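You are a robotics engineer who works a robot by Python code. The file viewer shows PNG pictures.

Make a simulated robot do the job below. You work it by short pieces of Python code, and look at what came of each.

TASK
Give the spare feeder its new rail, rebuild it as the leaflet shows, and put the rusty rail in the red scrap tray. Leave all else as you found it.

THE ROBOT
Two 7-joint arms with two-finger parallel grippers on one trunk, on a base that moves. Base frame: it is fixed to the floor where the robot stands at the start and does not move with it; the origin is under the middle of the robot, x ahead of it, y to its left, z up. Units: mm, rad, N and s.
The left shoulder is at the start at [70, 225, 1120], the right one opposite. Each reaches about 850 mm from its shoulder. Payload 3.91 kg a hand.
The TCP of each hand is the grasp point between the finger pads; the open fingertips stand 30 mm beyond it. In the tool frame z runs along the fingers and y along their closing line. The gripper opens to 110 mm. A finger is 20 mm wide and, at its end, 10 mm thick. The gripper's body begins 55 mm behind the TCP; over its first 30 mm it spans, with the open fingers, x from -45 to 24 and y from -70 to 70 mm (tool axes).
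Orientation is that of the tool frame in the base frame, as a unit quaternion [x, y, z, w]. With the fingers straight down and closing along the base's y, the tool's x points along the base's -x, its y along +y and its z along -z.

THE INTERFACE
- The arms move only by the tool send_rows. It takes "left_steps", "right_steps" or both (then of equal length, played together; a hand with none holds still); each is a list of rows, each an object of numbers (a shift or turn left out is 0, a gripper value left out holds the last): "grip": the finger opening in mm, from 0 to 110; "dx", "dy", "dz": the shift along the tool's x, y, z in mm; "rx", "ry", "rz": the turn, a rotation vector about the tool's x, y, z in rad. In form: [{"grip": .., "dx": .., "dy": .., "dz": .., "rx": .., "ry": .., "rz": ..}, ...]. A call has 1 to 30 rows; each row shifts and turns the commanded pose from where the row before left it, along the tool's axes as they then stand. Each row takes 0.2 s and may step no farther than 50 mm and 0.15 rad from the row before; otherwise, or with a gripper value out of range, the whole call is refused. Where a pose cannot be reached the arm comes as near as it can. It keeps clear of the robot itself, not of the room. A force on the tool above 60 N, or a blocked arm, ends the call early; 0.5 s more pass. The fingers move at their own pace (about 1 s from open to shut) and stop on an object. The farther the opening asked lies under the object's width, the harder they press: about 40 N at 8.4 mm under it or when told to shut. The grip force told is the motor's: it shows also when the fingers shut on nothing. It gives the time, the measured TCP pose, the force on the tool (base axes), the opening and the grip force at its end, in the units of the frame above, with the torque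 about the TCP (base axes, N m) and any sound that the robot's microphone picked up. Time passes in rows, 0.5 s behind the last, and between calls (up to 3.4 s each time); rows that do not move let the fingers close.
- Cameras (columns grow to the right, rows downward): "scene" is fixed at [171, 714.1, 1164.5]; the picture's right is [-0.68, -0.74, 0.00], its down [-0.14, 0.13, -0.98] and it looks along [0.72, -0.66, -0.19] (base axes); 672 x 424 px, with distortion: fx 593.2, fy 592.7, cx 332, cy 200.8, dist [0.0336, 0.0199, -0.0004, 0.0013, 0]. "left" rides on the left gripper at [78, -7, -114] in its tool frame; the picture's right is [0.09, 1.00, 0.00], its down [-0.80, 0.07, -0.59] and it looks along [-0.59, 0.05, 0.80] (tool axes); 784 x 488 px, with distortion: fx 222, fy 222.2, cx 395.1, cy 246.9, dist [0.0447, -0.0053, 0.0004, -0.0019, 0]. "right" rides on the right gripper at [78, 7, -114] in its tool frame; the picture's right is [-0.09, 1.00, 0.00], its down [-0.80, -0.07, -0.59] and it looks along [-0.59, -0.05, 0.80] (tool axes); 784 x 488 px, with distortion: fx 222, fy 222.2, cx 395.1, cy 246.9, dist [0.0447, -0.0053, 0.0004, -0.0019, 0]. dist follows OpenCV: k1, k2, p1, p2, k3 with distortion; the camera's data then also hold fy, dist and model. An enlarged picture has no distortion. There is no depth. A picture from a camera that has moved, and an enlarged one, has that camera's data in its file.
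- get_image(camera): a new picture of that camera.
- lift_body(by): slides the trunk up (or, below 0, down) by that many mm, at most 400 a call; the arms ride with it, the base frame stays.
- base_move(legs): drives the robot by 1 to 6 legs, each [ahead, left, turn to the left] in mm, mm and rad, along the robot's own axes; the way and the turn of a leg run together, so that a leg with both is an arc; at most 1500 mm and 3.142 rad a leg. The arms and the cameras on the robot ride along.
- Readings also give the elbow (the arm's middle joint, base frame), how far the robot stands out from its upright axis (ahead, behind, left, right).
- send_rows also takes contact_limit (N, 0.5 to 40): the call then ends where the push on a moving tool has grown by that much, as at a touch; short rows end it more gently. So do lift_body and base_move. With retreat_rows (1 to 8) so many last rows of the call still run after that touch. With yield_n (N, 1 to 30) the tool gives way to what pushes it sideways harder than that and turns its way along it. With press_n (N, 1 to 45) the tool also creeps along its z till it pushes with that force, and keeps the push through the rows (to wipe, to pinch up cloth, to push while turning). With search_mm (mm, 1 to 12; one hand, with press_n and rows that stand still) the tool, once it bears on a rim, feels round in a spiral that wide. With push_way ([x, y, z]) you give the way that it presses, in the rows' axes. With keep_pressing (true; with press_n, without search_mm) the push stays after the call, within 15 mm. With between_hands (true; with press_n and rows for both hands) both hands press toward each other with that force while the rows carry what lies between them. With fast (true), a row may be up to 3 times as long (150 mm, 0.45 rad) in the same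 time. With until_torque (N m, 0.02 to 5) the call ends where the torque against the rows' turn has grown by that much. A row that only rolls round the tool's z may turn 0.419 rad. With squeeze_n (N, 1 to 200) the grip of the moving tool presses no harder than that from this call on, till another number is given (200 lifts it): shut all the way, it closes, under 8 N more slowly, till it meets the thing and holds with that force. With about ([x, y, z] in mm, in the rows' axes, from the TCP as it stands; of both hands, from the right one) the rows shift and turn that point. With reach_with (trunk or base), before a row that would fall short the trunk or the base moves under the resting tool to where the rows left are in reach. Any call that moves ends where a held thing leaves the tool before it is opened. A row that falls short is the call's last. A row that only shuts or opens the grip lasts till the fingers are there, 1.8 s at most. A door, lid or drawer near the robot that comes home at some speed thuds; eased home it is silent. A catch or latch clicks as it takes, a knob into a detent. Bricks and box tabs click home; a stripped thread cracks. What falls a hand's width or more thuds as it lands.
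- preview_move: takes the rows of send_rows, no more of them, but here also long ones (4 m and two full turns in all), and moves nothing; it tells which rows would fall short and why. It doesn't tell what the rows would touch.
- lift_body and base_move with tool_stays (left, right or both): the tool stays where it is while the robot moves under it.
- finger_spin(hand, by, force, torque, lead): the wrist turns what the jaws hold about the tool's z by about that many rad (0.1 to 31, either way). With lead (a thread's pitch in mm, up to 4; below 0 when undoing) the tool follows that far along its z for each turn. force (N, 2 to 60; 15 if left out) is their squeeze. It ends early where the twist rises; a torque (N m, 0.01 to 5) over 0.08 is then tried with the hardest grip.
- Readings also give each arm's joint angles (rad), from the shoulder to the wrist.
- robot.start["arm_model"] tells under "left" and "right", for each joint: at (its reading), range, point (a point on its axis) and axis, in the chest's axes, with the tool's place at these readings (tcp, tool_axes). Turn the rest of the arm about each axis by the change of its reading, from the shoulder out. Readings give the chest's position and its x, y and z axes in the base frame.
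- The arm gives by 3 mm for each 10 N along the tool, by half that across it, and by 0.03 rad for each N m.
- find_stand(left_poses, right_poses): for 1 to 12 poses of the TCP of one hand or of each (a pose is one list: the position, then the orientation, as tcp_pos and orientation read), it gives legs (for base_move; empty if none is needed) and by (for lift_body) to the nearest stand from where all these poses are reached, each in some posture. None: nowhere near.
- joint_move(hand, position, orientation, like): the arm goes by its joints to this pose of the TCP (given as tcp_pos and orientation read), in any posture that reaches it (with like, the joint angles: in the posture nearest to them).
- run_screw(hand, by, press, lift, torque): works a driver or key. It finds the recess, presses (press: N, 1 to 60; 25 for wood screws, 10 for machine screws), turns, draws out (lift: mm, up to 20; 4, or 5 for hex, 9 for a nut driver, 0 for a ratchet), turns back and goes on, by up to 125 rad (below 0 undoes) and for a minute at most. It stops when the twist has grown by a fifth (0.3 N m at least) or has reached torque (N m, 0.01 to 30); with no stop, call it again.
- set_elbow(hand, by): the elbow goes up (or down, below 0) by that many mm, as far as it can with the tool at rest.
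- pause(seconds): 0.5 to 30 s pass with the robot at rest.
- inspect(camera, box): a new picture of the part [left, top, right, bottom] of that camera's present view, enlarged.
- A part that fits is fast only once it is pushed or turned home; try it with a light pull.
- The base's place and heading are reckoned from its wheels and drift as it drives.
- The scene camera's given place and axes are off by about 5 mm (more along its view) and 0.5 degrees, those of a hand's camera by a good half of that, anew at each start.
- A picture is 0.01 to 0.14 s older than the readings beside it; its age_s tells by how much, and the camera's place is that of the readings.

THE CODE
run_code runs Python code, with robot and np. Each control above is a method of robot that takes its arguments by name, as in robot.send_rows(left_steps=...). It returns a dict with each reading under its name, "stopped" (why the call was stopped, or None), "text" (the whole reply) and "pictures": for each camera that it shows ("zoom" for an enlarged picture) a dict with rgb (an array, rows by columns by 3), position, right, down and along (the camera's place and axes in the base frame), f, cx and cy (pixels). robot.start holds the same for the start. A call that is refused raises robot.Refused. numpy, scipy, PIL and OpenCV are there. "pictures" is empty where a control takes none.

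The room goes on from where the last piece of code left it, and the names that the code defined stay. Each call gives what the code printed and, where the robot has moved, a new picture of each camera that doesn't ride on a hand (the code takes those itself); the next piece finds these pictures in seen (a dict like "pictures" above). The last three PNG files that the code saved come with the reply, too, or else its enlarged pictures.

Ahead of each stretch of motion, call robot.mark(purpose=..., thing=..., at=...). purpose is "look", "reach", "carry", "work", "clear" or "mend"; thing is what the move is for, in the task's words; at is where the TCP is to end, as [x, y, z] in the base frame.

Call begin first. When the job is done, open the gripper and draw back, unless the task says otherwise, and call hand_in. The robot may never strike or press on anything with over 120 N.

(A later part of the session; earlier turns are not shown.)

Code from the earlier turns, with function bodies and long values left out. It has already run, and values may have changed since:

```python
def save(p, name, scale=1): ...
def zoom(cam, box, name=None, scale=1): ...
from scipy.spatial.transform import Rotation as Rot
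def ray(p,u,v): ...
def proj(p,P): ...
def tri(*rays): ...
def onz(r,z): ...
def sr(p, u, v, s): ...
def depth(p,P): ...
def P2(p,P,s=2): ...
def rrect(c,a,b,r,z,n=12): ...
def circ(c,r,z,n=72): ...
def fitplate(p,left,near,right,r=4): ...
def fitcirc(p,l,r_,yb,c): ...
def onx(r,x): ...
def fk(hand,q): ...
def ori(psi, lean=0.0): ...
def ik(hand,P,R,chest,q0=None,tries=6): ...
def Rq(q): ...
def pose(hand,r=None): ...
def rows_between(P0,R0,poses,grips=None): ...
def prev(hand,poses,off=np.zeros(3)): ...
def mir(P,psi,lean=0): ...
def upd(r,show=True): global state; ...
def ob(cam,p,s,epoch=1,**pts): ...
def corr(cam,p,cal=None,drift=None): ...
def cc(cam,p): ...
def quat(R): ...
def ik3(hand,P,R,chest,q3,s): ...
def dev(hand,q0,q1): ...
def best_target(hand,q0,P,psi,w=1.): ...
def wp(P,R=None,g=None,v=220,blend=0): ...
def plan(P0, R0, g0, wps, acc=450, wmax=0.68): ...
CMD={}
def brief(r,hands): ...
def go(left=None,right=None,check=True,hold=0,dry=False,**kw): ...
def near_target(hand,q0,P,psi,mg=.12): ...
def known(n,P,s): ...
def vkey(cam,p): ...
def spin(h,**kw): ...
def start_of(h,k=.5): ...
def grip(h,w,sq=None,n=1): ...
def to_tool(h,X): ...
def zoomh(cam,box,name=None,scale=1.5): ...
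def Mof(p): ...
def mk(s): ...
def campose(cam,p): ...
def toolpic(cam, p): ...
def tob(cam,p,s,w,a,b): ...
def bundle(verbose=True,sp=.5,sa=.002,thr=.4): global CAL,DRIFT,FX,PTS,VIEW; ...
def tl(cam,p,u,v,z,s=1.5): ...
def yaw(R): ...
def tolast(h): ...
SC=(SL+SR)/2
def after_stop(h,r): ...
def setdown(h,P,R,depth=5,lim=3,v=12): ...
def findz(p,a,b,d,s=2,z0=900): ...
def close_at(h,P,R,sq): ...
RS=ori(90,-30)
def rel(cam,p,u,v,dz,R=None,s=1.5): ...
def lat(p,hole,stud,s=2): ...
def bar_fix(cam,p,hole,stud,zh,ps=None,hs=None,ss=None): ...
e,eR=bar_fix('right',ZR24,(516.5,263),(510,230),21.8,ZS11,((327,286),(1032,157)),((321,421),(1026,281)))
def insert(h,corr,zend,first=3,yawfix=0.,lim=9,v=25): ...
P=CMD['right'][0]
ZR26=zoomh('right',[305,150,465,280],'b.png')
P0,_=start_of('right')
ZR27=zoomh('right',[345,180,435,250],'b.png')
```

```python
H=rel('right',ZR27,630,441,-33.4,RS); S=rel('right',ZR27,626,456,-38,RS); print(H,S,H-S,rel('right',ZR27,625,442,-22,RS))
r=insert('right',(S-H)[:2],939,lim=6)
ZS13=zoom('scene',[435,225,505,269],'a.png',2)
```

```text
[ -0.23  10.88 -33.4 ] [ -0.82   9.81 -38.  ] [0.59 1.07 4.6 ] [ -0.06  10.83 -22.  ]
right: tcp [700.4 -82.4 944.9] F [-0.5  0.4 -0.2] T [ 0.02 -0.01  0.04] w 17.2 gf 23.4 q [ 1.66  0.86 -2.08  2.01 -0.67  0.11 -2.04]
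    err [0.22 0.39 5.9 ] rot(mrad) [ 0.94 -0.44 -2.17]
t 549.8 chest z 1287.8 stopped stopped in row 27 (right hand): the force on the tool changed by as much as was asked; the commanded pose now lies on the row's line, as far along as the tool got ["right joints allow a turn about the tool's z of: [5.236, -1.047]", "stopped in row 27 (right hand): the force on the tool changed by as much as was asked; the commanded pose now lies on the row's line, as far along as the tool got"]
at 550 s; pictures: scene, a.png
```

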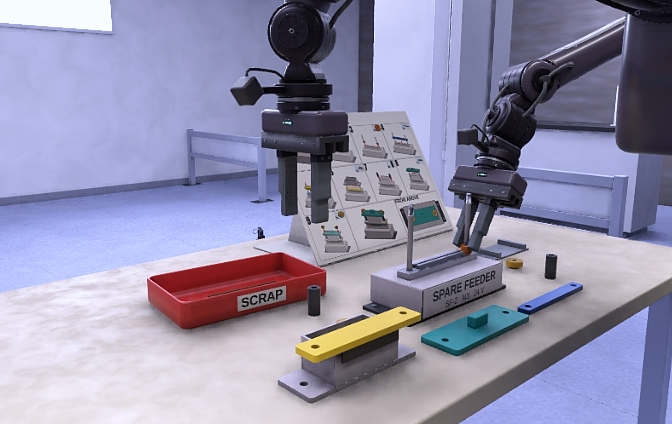

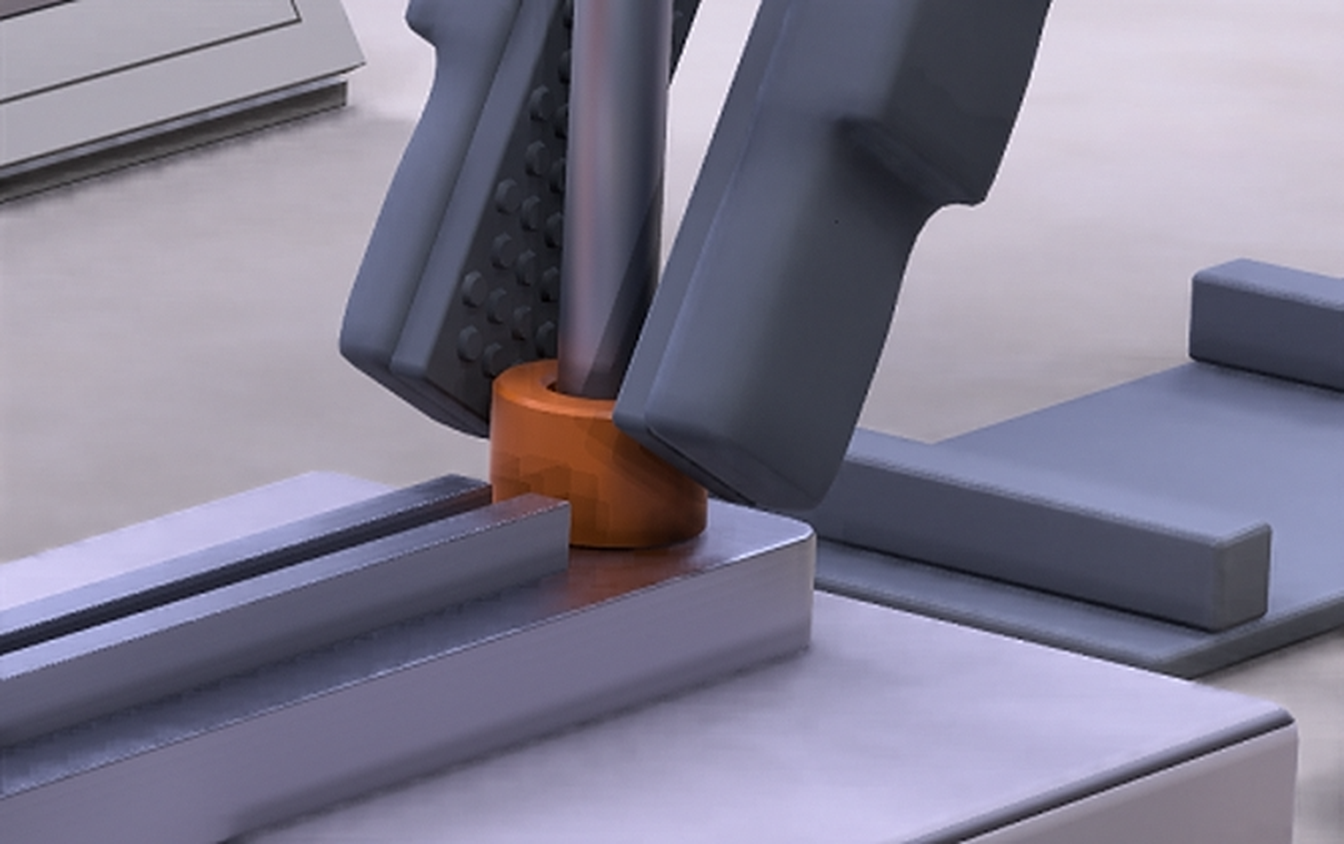

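```python
robot.mark(purpose='clear',thing='orange spacer on the right stud',at=[700.5,-82.5,1055])
grip('right',32)
robot.mark(purpose='reach',thing='orange spacer for the left stud',at=[799.5,-115.2,883.5])
P=CMD['right'][0]
r=go(right=[wp([P[0],P[1],1062],RS,v=150,blend=16),wp([799.5,-115.2,1050],RS,blend=40),wp([799.5,-115.2,884],RS,v=150)])
ZR26=zoomh('right',[305,150,465,280],'b.png')
```

```text
right: tcp [700.3 -82.5 943.8] F [0.1 1.1 0.2] T [ 0.02  0.01 -0.05] w 31.8 gf 0.0 q [ 1.66  0.85 -2.08  2.01 -0.67  0.11 -2.04]
    err [ 0.12  0.29 -1.1 ] rot(mrad) [-0.43  0.92 -1.8 ]
t 550.5 chest z 1287.9 stopped None ['left_mean force: [-0.01, -0.34, 0.08]', 'right_mean force: [-0.21, -0.06, 0.08]', "right joints allow a turn about the tool's z of: [5.236, -1.047]"]
right: tcp [ 798.6 -115.2  884.9] F [-0.5  0.2 -0.4] T [0.   0.02 0.02] w 31.8 gf 0.1 q [ 1.53  0.68 -2.1   1.52 -0.6   0.33 -2.23]
    err [-0.9  0.   0.9] rot(mrad) [3.07 0.9  7.56]
t 553.7 chest z 1288.3 stopped None ["right joints allow a turn about the tool's z of: [5.76, -1.047]"]
at 554 s; pictures: scene, b.png
```

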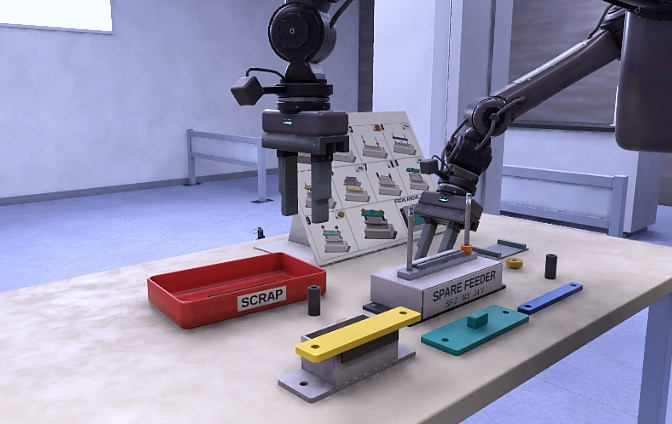

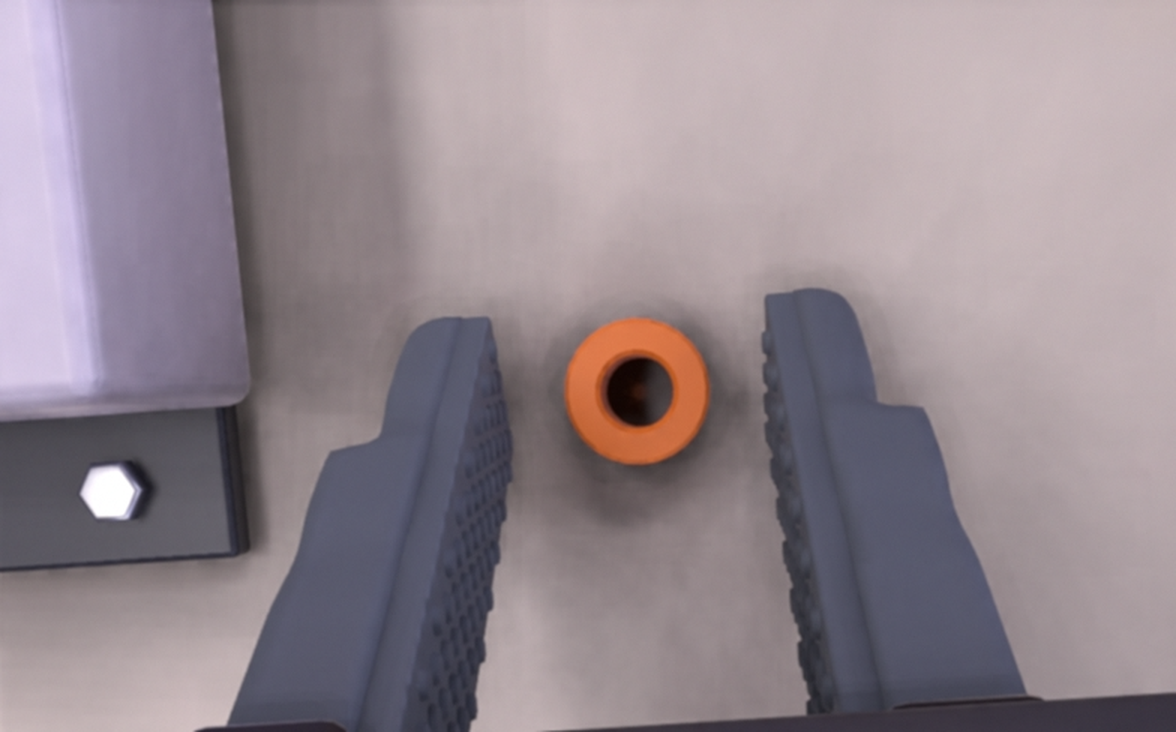

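```python
X=rel('right',ZR26,638,391,-22,RS); print(X)
P0,_=start_of('right'); close_at('right',P0+[X[0],X[1]-11.3,-1.0],RS,25)
robot.mark(purpose='carry',thing='orange spacer for the left stud',at=[701,57.8,943.7])
r=go(right=[wp([799,-112,1058],RS,blend=50),wp([701,57.8,1059],RS,blend=10),wp([701,57.8,1046],RS,v=50)])
ZR27=zoomh('right',[345,180,435,250],'b.png')
ZS13=zoom('scene',[380,180,450,224],'a.png',2)
```

```text
[  0.43  12.63 -22.  ]
right: tcp [ 801.5 -113.2  883.8] F [0.3 0.8 0.4] T [0.   0.05 0.01] w 17.1 gf 22.2 q [ 1.54  0.68 -2.1   1.52 -0.61  0.33 -2.23]
    err [1.84 0.67 0.53] rot(mrad) [-4.49 -2.46  3.73]
t 555.0 chest z 1288.2 stopped None ["right joints allow a turn about the tool's z of: [5.76, -1.047]"]
right: tcp [ 700.9   58.5 1044.8] F [ 0.9 -0.2  0.4] T [0.   0.   0.01] w 17.1 gf 22.0 q [ 1.79  0.47 -1.84  1.96 -0.81  0.15 -1.61]
    err [-0.1  0.7 -1.2] rot(mrad) [-3.12 -3.83  3.37]
t 558.4 chest z 1285.8 stopped None ["right joints allow a turn about the tool's z of: [4.887, -1.745]"]
at 558 s; pictures: scene, b.png, a.png
```

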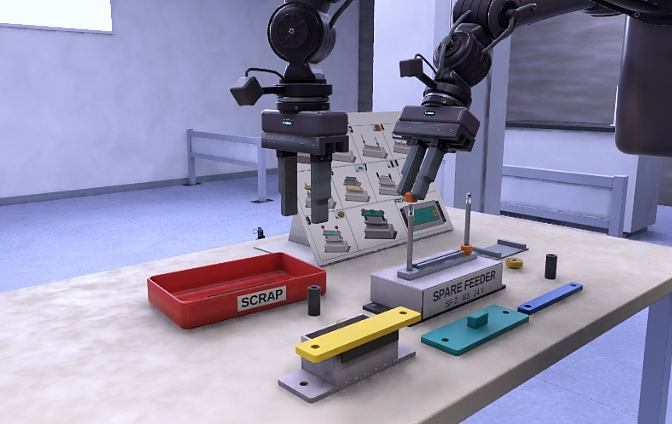

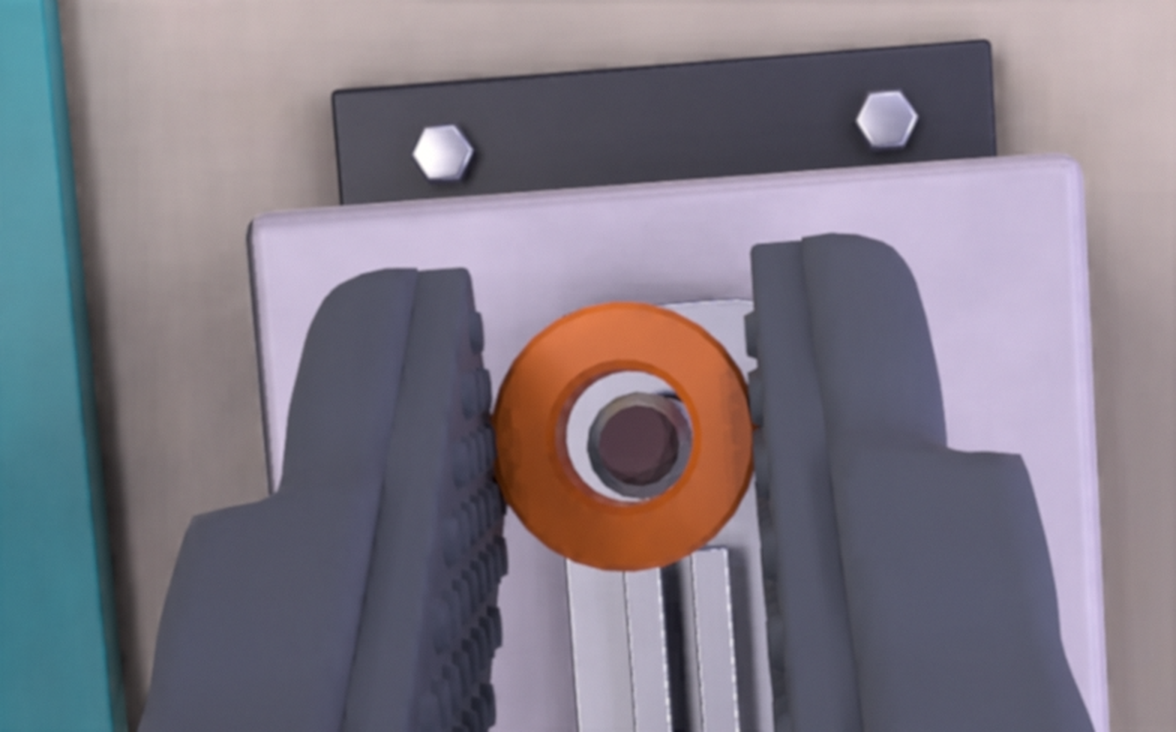

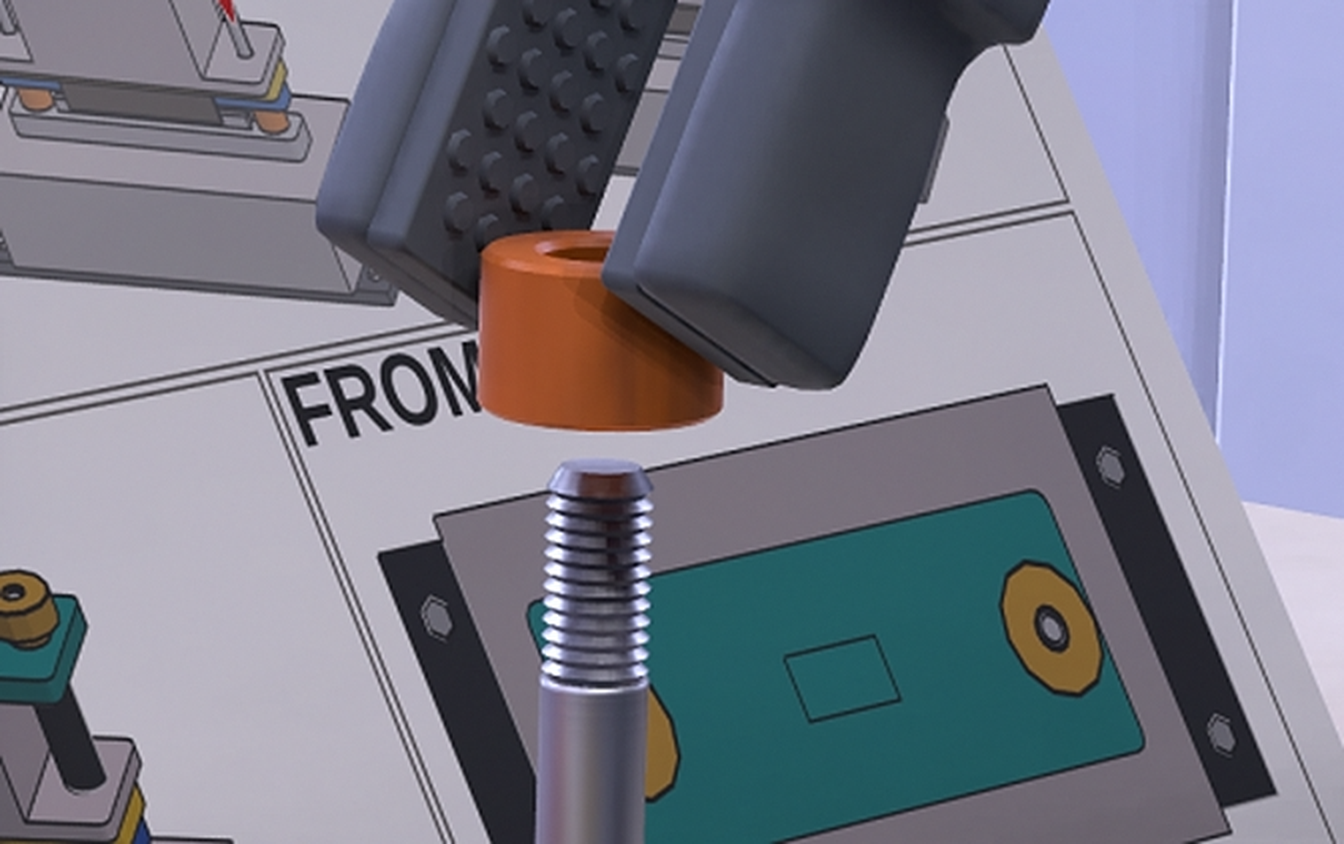

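```python
H=rel('right',ZR27,630,435,-33.4,RS); S=rel('right',ZR27,639,445,-37.6,RS); print(H,S,H-S)
r=insert('right',(S-H)[:2],939,lim=6)
ZS13=zoom('scene',[385,235,445,273],'a.png',2)
if r['stopped'] and pose('right')[0][2]<947:
    robot.mark(purpose='clear',thing='orange spacer on the left stud',at=[701,57.5,1055])
    grip('right',34)
    robot.mark(purpose='reach',thing='blue bar of the spare feeder',at=[580.4,-125,881.8])
    P=CMD['right'][0]
    r=go(right=[wp([P[0],P[1],1062],RS,v=150,blend=16),wp([630,-75,1055],ori(90,-8),blend=45),wp([580.4,-125,960],ori(90),blend=30),wp([580.4,-125,883.5],ori(90),v=110)])
    ZR28=zoomh('right',[255,50,525,290],'b.png')
```

```text
[ -0.2  11.3 -33.4] [  0.22  10.54 -37.6 ] [-0.41  0.77  4.2 ]
right: tcp [701.7  56.6 944.4] F [-0.1  1.  -0.3] T [-0.03  0.01  0.01] w 17.1 gf 22.3 q [ 1.59  0.42 -1.98  1.84 -0.67  0.   -1.77]
    err [ 0.32 -0.64  5.4 ] rot(mrad) [-2.18 -0.49 -5.84]
t 564.3 chest z 1287.7 stopped stopped in row 27 (right hand): the force on the tool changed by as much as was asked; the commanded pose now lies on the row's line, as far along as the tool got ["right joints allow a turn about the tool's z of: [5.236, -1.571]", "stopped in row 27 (right hand): the force on the tool changed by as much as was asked; the commanded pose now lies on the row's line, as far along as the tool got"]
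right: tcp [701.5  56.2 943.8] F [0.6 0.  0.5] T [0.01 0.   0.02] w 34.3 gf 0.2 q [ 1.59  0.42 -1.98  1.84 -0.67  0.   -1.77]
    err [ 0.12 -1.04 -0.6 ] rot(mrad) [-4.92  2.24 -5.11]
t 565.2 chest z 1287.8 stopped None ['left_mean force: [0.14, -0.13, 0.18]', 'right_mean force: [-0.14, 0.48, 0.36]', "right joints allow a turn about the tool's z of: [5.236, -1.571]"]
right: tcp [ 579.6 -125.3  883.7] F [ 0.6  0.  -0.4] T [0.01 0.01 0.03] w 34.3 gf 0.0 q [ 1.62  0.55 -2.22  2.21 -1.02 -0.32 -1.59]
    err [-0.8 -0.3  0.2] rot(mrad) [ 2.83  0.   -2.83]
t 569.3 chest z 1291.9 stopped None ["right joints allow a turn about the tool's z of: [4.712, -1.571]"]
at 569 s; pictures: scene, a.png, b.png
```

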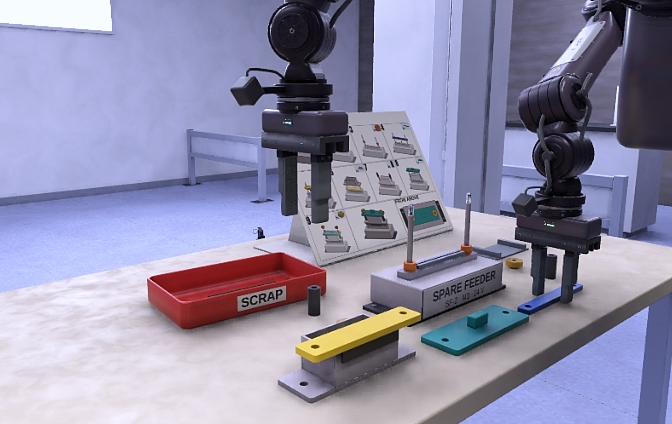

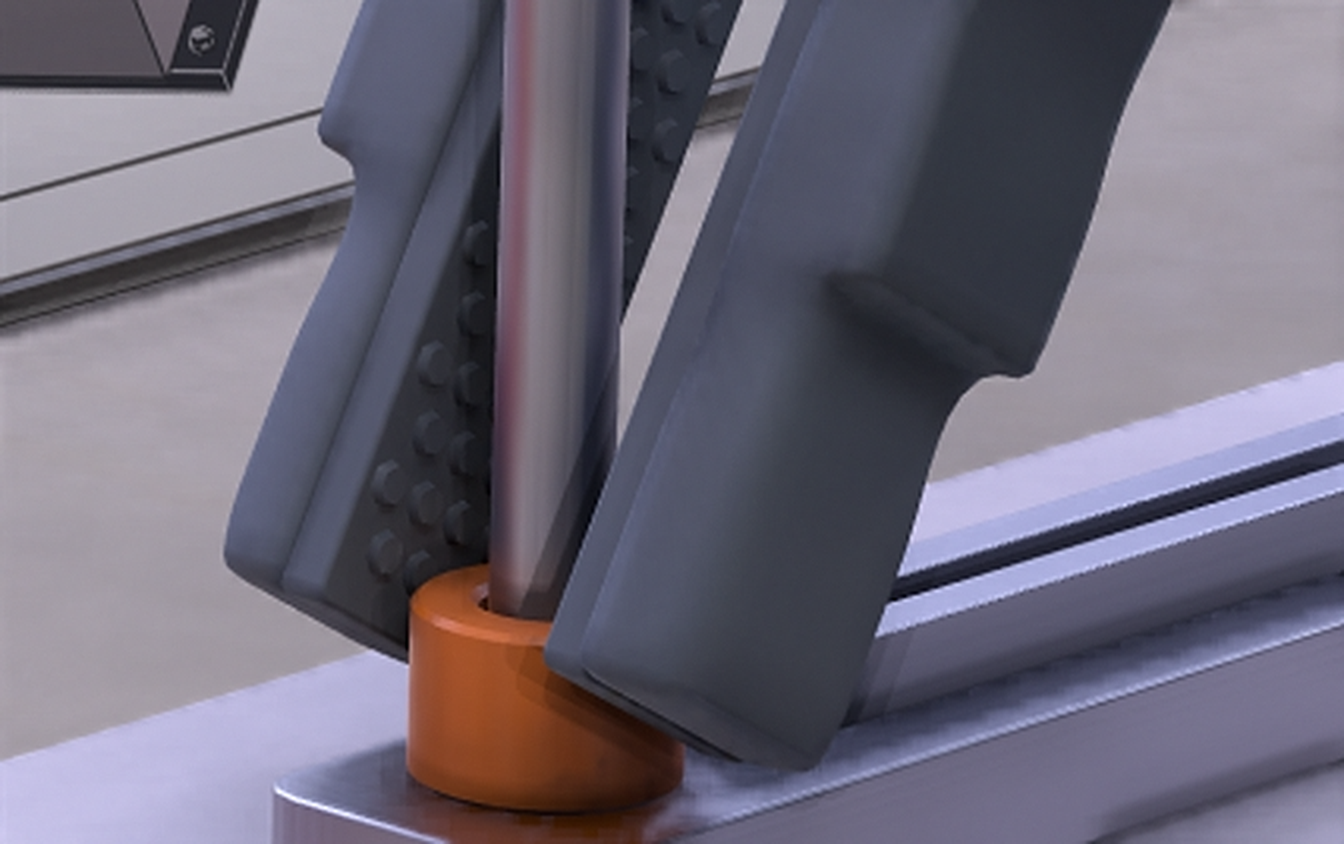

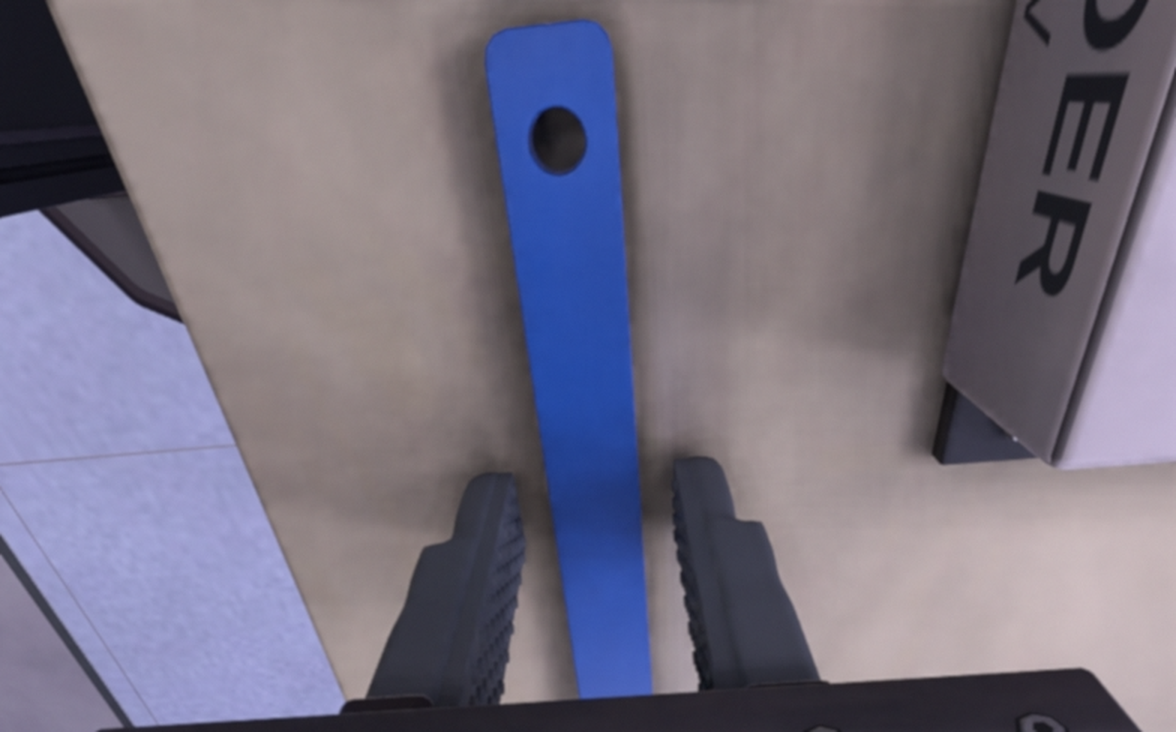

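```python
print(tl('right',ZR28,558,141,24),[tl('right',ZR28,u,v,24) for u,v in ((486,65),(613,60),(580,695),(651,690))])
P0,_=start_of('right'); close_at('right',P0+[0,0,-1.4],ori(90),30)
robot.mark(purpose='carry',thing='blue bar of the spare feeder',at=[*SC,954])
r=go(right=[wp([582,-125,950],ori(90),blend=30),wp([630,-95,1058],ori(90),blend=45),wp([*SC,1059],ori(90),blend=10),wp([*SC,1044.5],ori(90),v=50)])
ZR29=zoomh('right',[315,60,465,160],'b.png')
ZS11=zoom('scene',[385,170,495,239],'a.png',2)
```

```text
[70.06  0.09 24.  ] [array([80.77, -9.76, 24.  ]), array([79.67,  9.81, 24.  ]), array([-54.41,  -9.55,  24.  ]), array([-54.29,   9.59,  24.  ])]
right: tcp [ 582.1 -123.8  881.5] F [-0.8 -0.9  2.2] T [ 0.01 -0.03  0.04] w 19.2 gf 27.5 q [ 1.62  0.55 -2.22  2.2  -1.02 -0.32 -1.59]
    err [ 1.94  1.29 -0.66] rot(mrad) [ 1.41  4.24 -1.41]
t 570.7 chest z 1291.9 stopped None ["right joints allow a turn about the tool's z of: [4.712, -1.571]"]
right: tcp [ 700.5   -3.  1044.6] F [ 0.5 -0.4 -0.1] T [-0.01 -0.01  0.01] w 19.2 gf 27.2 q [ 1.99  0.21 -1.95  1.85 -1.18  0.32 -1.52]
    err [-0.4  -2.05  0.1 ] rot(mrad) [ 0.    2.83 -1.41]
t 573.8 chest z 1287.2 stopped None ["right joints allow a turn about the tool's z of: [4.538, -1.92]"]
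at 574 s; pictures: scene, b.png, a.png
```

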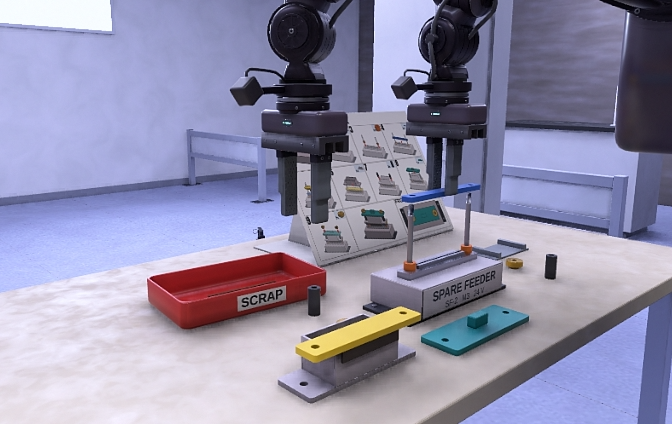

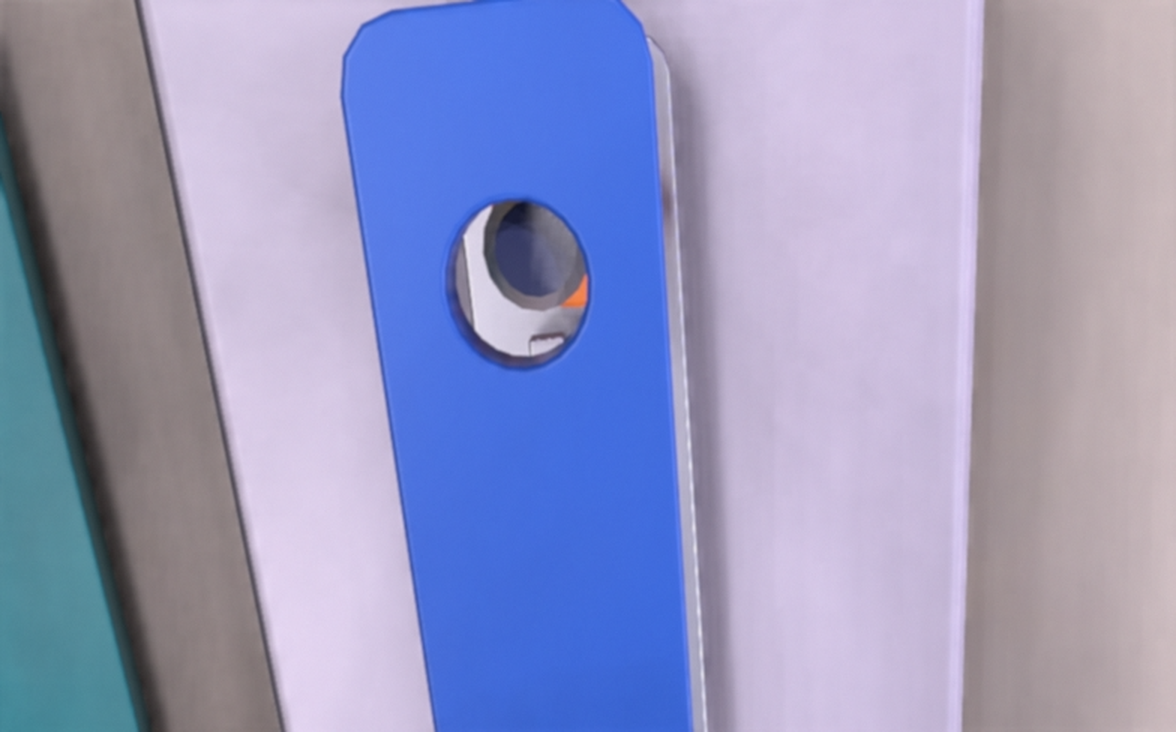

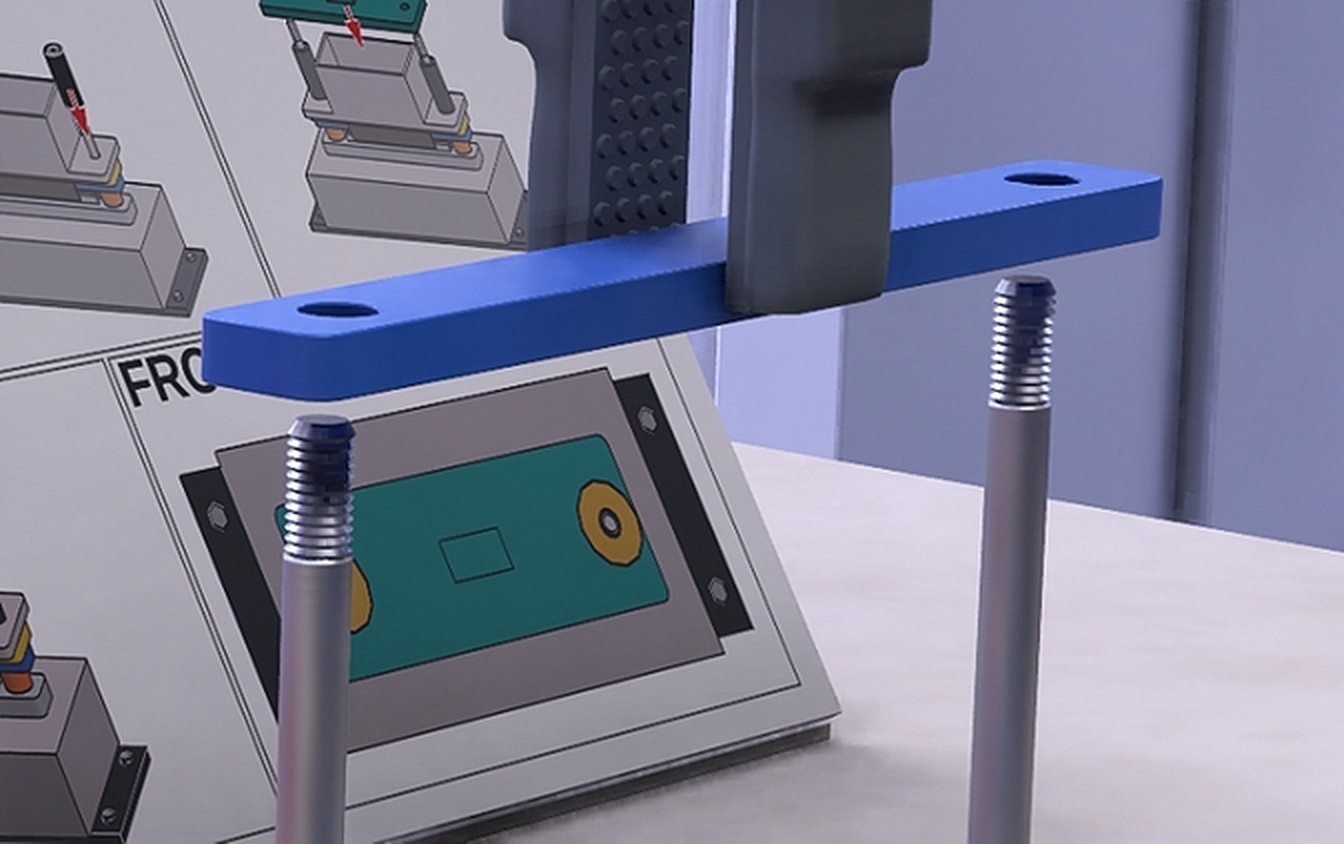

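```python
e,eR=bar_fix('right',ZR29,(518,283),(536,248),23.6,ZS11,((337.5,309.5),(1041,179)),((321,421),(1026,281)))
assert np.linalg.norm(e)<3 and abs(e[0]-eR[0])<1.2
r=insert('right',-(e+eR)/2,949,lim=8)
ZS12=zoom('scene',[385,225,495,294],'a.png',2)
```

```text
scene L (array([-0.77, -0.63]), 1.548007583534559, 13.142650017633969) R (array([-0.83, -0.56]), 1.3014631979046642, 13.322875004390767)
hole [69.5   0.05 23.6 ] stud [70.8   0.91 36.74] hole-stud (base) [-0.86 -1.3 ] along n 1.4867529685377687
right hole error [-0.69 -1.3 ]
right: tcp [701.    0.1 953.4] F [ 0.1 -0.5 -0.7] T [-0.04  0.02  0.  ] w 19.2 gf 26.5 q [ 1.81  0.14 -2.07  1.76 -1.07  0.15 -1.55]
    err [-0.56  0.36  4.4 ] rot(mrad) [ 0.    1.98 -0.99]
t 579.3 chest z 1287.1 stopped stopped in row 25 (right hand): the force on the tool changed by as much as was asked; the commanded pose now lies on the row's line, as far along as the tool got ["right joints allow a turn about the tool's z of: [4.712, -1.745]", "stopped in row 25 (right hand): the force on the tool changed by as much as was asked; the commanded pose now lies on the row's line, as far along as the tool got"]
at 579 s; pictures: scene, a.png
```

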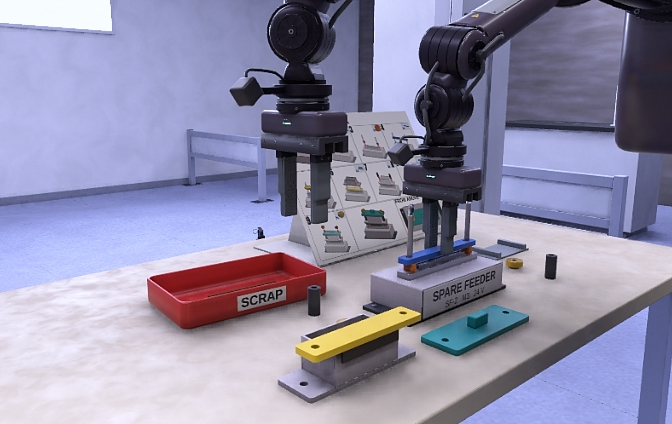

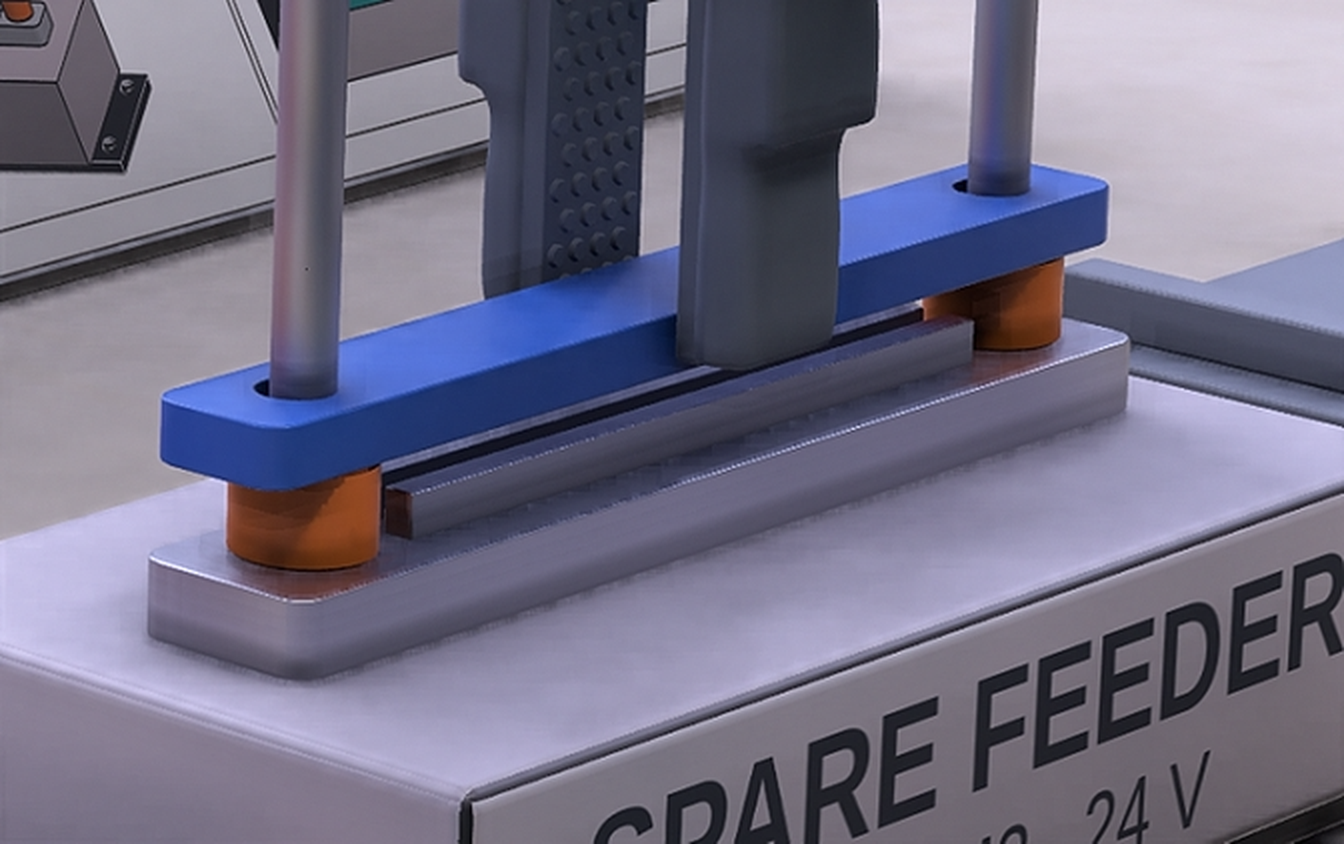

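```python
robot.mark(purpose='clear',thing='blue bar of the spare feeder',at=[637,-225,985])
grip('right',34)
robot.mark(purpose='reach',thing='yellow brush plate of the spare feeder',at=[608.4,260.5,925])
P=CMD['right'][0]
r=go(right=[wp([P[0],P[1],1058],ori(90),v=150,blend=18),wp([660,-190,1050],ori(90),blend=45),wp([637,-225,985],ori(90))],
     left=[wp([608.4,260.5,985],ori(90),blend=35),wp([608.4,260.5,925.5],ori(90),v=90)])
ZL30=zoomh('left',[265,50,535,290],'b.png')
```

```text
right: tcp [701.2  -0.1 953.3] F [0.3 0.1 0.7] T [-0.01 -0.02  0.03] w 34.2 gf 0.0 q [ 1.81  0.14 -2.07  1.76 -1.07  0.15 -1.55]
    err [-0.36  0.16 -0.1 ] rot(mrad) [ 0.    4.81 -0.99]
t 580.3 chest z 1287.2 stopped None ['left_mean force: [0.03, -0.02, 0.01]', 'right_mean force: [-0.54, -0.41, 0.16]', "right joints allow a turn about the tool's z of: [4.712, -1.745]"]
left: tcp [607.4 260.2 924. ] F [-0.7  0.8 -0.1] T [-0.01  0.03 -0.03] w 47.7 gf 0.1 q [ 1.76  1.2  -2.19  2.28 -1.18 -0.23  1.01]
    err [-1.  -0.3 -1.5] rot(mrad) [-1.41  4.24 -5.66]
right: tcp [ 638.6 -223.4  985.7] F [-0.2  0.2 -0.5] T [-0.04  0.01 -0.02] w 34.2 gf 0.1 q [ 2.04  0.98 -2.25  2.29 -1.19  0.01 -1.92]
    err [1.6 1.6 0.7] rot(mrad) [ 0.    2.83 -1.41]
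t 583.8 chest z 1287.6 stopped None ["left joints allow a turn about the tool's z of: [4.014, -1.92]", "right joints allow a turn about the tool's z of: [4.887, -1.047]"]
at 584 s; pictures: scene, b.png
```

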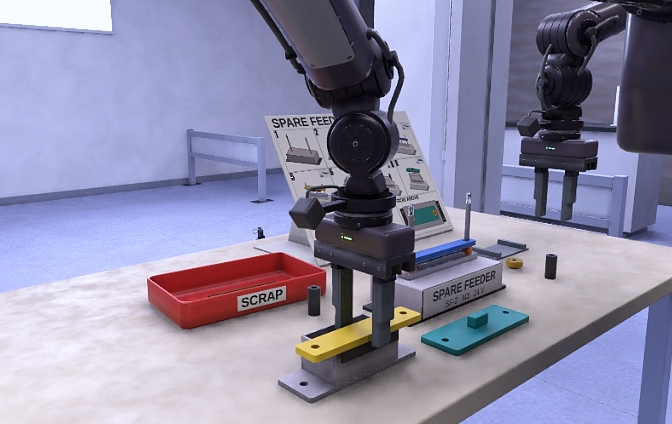

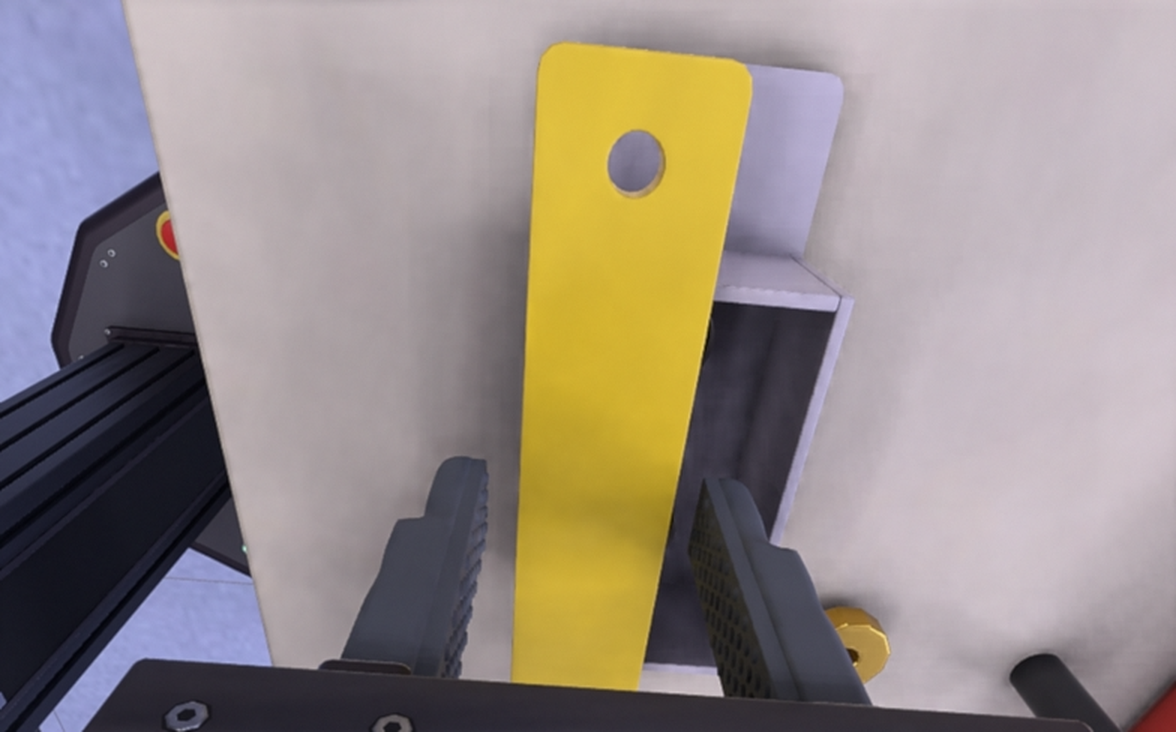

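```python
print(tl('left',ZL30,636.5,163,20.3),[tl('left',ZL30,u,v,20.3) for u,v in ((538,85),(750,98),(512,678),(640,686))])
grip('left',0,30)
robot.mark(purpose='carry',thing='yellow brush plate of the spare feeder',at=[*SC,959])
P0,_=start_of('left')
r=go(left=[wp([P0[0],P0[1],965],ori(90),v=70,blend=15),wp([655,200,1066],ori(90),blend=45),wp([SC[0],SC[1]+1,1066],ori(90),blend=10),wp([SC[0],SC[1]+1,1042],ori(90),v=50)])
ZL31=zoomh('left',[330,60,490,160],'b.png')
ZS11=zoom('scene',[385,170,495,239],'a.png',2)
```

```text
[69.22 -0.14 20.3 ] [array([ 78.06, -16.88,  20.3 ]), array([79.4 , 16.33, 20.3 ]), array([-47.36, -16.09,  20.3 ]), array([-47.14,  17.72,  20.3 ])]
left: tcp [607.1 259.9 924.4] F [ 0.3 -0.7  0.6] T [0.01 0.01 0.01] w 33.0 gf 27.2 q [ 1.76  1.2  -2.19  2.28 -1.18 -0.22  1.01]
    err [-1.3 -0.6 -1.1] rot(mrad) [-2.83  5.66 -5.66]
t 584.9 chest z 1287.5 stopped None ['left_mean force: [0.08, -0.1, 0.47]', 'right_mean force: [-0.02, 0.11, -0.21]', "left joints allow a turn about the tool's z of: [4.014, -1.92]"]
left: tcp [ 701.     2.4 1041.5] F [ 0.  -0.2 -0.7] T [-0.03 -0.02 -0.02] w 33.0 gf 26.5 q [ 1.98  0.23 -1.94  1.85 -1.2   0.3   1.61]
    err [ 0.1   2.35 -0.5 ] rot(mrad) [-1.41  1.41 -5.66]
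t 588.9 chest z 1288.0 stopped None ["left joints allow a turn about the tool's z of: [5.061, -1.396]"]
at 589 s; pictures: scene, b.png, a.png
```

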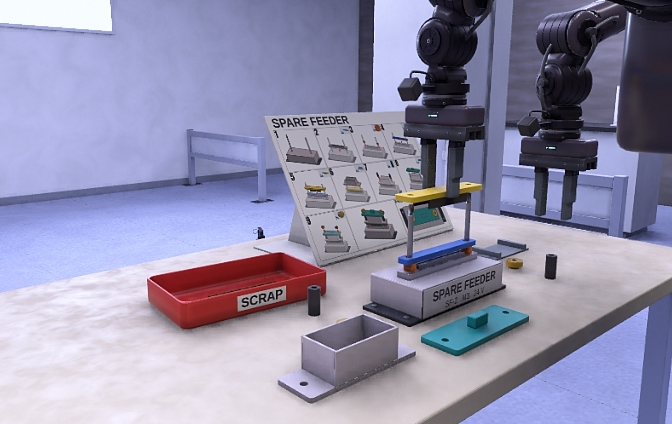

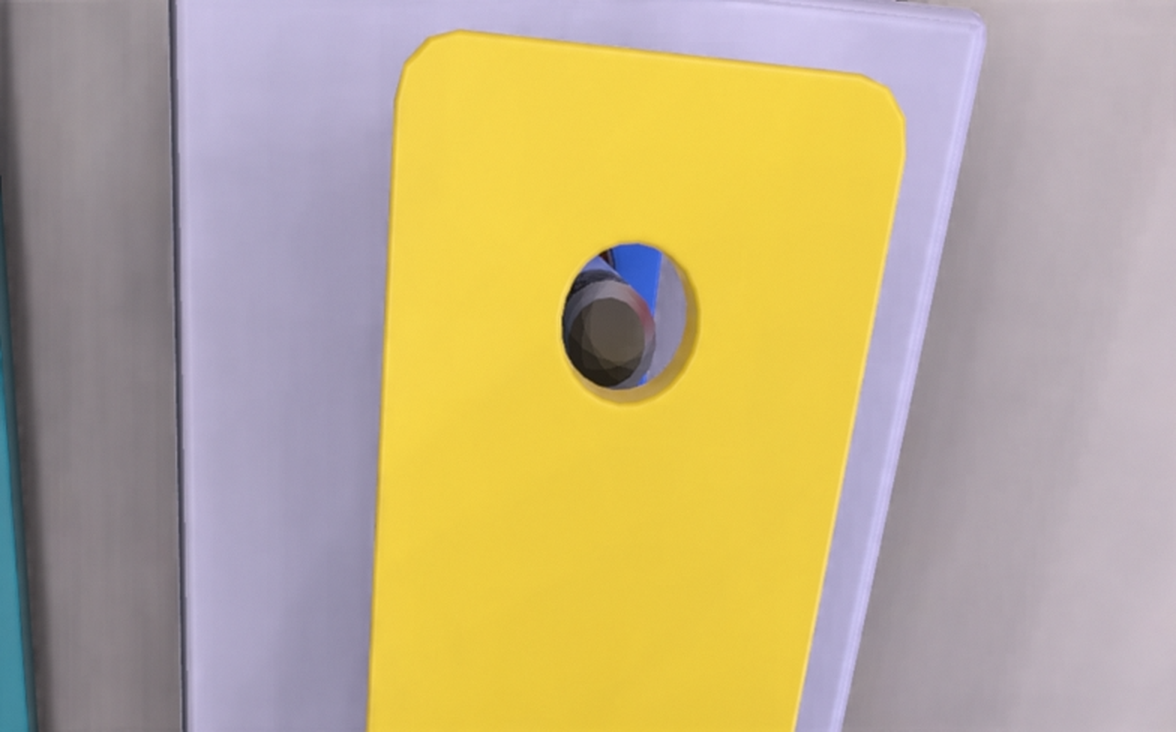

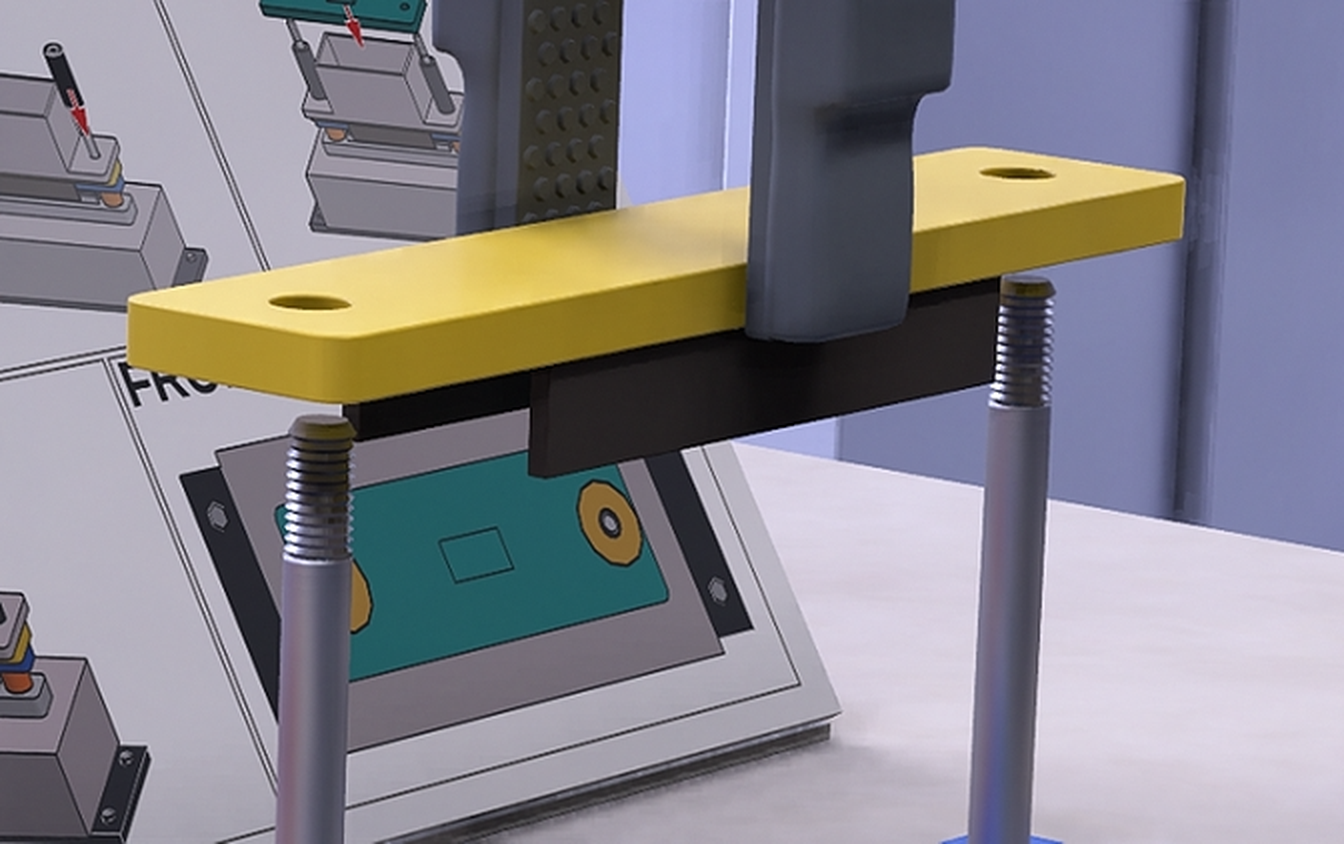

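```python
e,eR=bar_fix('left',ZL31,(630.5,324),(606,342),20.3,ZS11,((309.5,302),(1017,173.5)),((321,421),(1026,281)))
assert np.linalg.norm(e)<3 and abs(e[0]-eR[0])<1.4
r=insert('left',-(e+eR)/2,954,lim=8,yawfix=(e[0]-eR[0])/140)
ZS12=zoom('scene',[385,225,495,294],'a.png',2)
```

```text
scene L (array([-0.77, -0.64]), -1.6736796336658903, 13.93983139544821) R (array([-0.83, -0.56]), -1.7242473307902115, 13.922121763148539)
hole [69.41 -0.23 20.3 ] stud [67.16 -0.78 34.24] hole-stud (base) [0.55 2.25] along n -1.8524782555380157
right hole error [0.56 2.25]
left: tcp [700.3  -1.3 958.7] F [ 1.6  0.1 -0.9] T [ 0.02 -0.03  0.02] w 33.0 gf 26.4 q [ 1.83  0.16 -2.06  1.78 -1.08  0.16  1.6 ]
    err [-0.08  0.19  4.7 ] rot(mrad) [-0.99  0.99 -3.86]
t 594.0 chest z 1286.4 stopped stopped in row 22 (left hand): the force on the tool changed by as much as was asked; the commanded pose now lies on the row's line, as far along as the tool got ["left joints allow a turn about the tool's z of: [4.887, -1.571]", "stopped in row 22 (left hand): the force on the tool changed by as much as was asked; the commanded pose now lies on the row's line, as far along as the tool got"]
at 594 s; pictures: scene, a.png
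```

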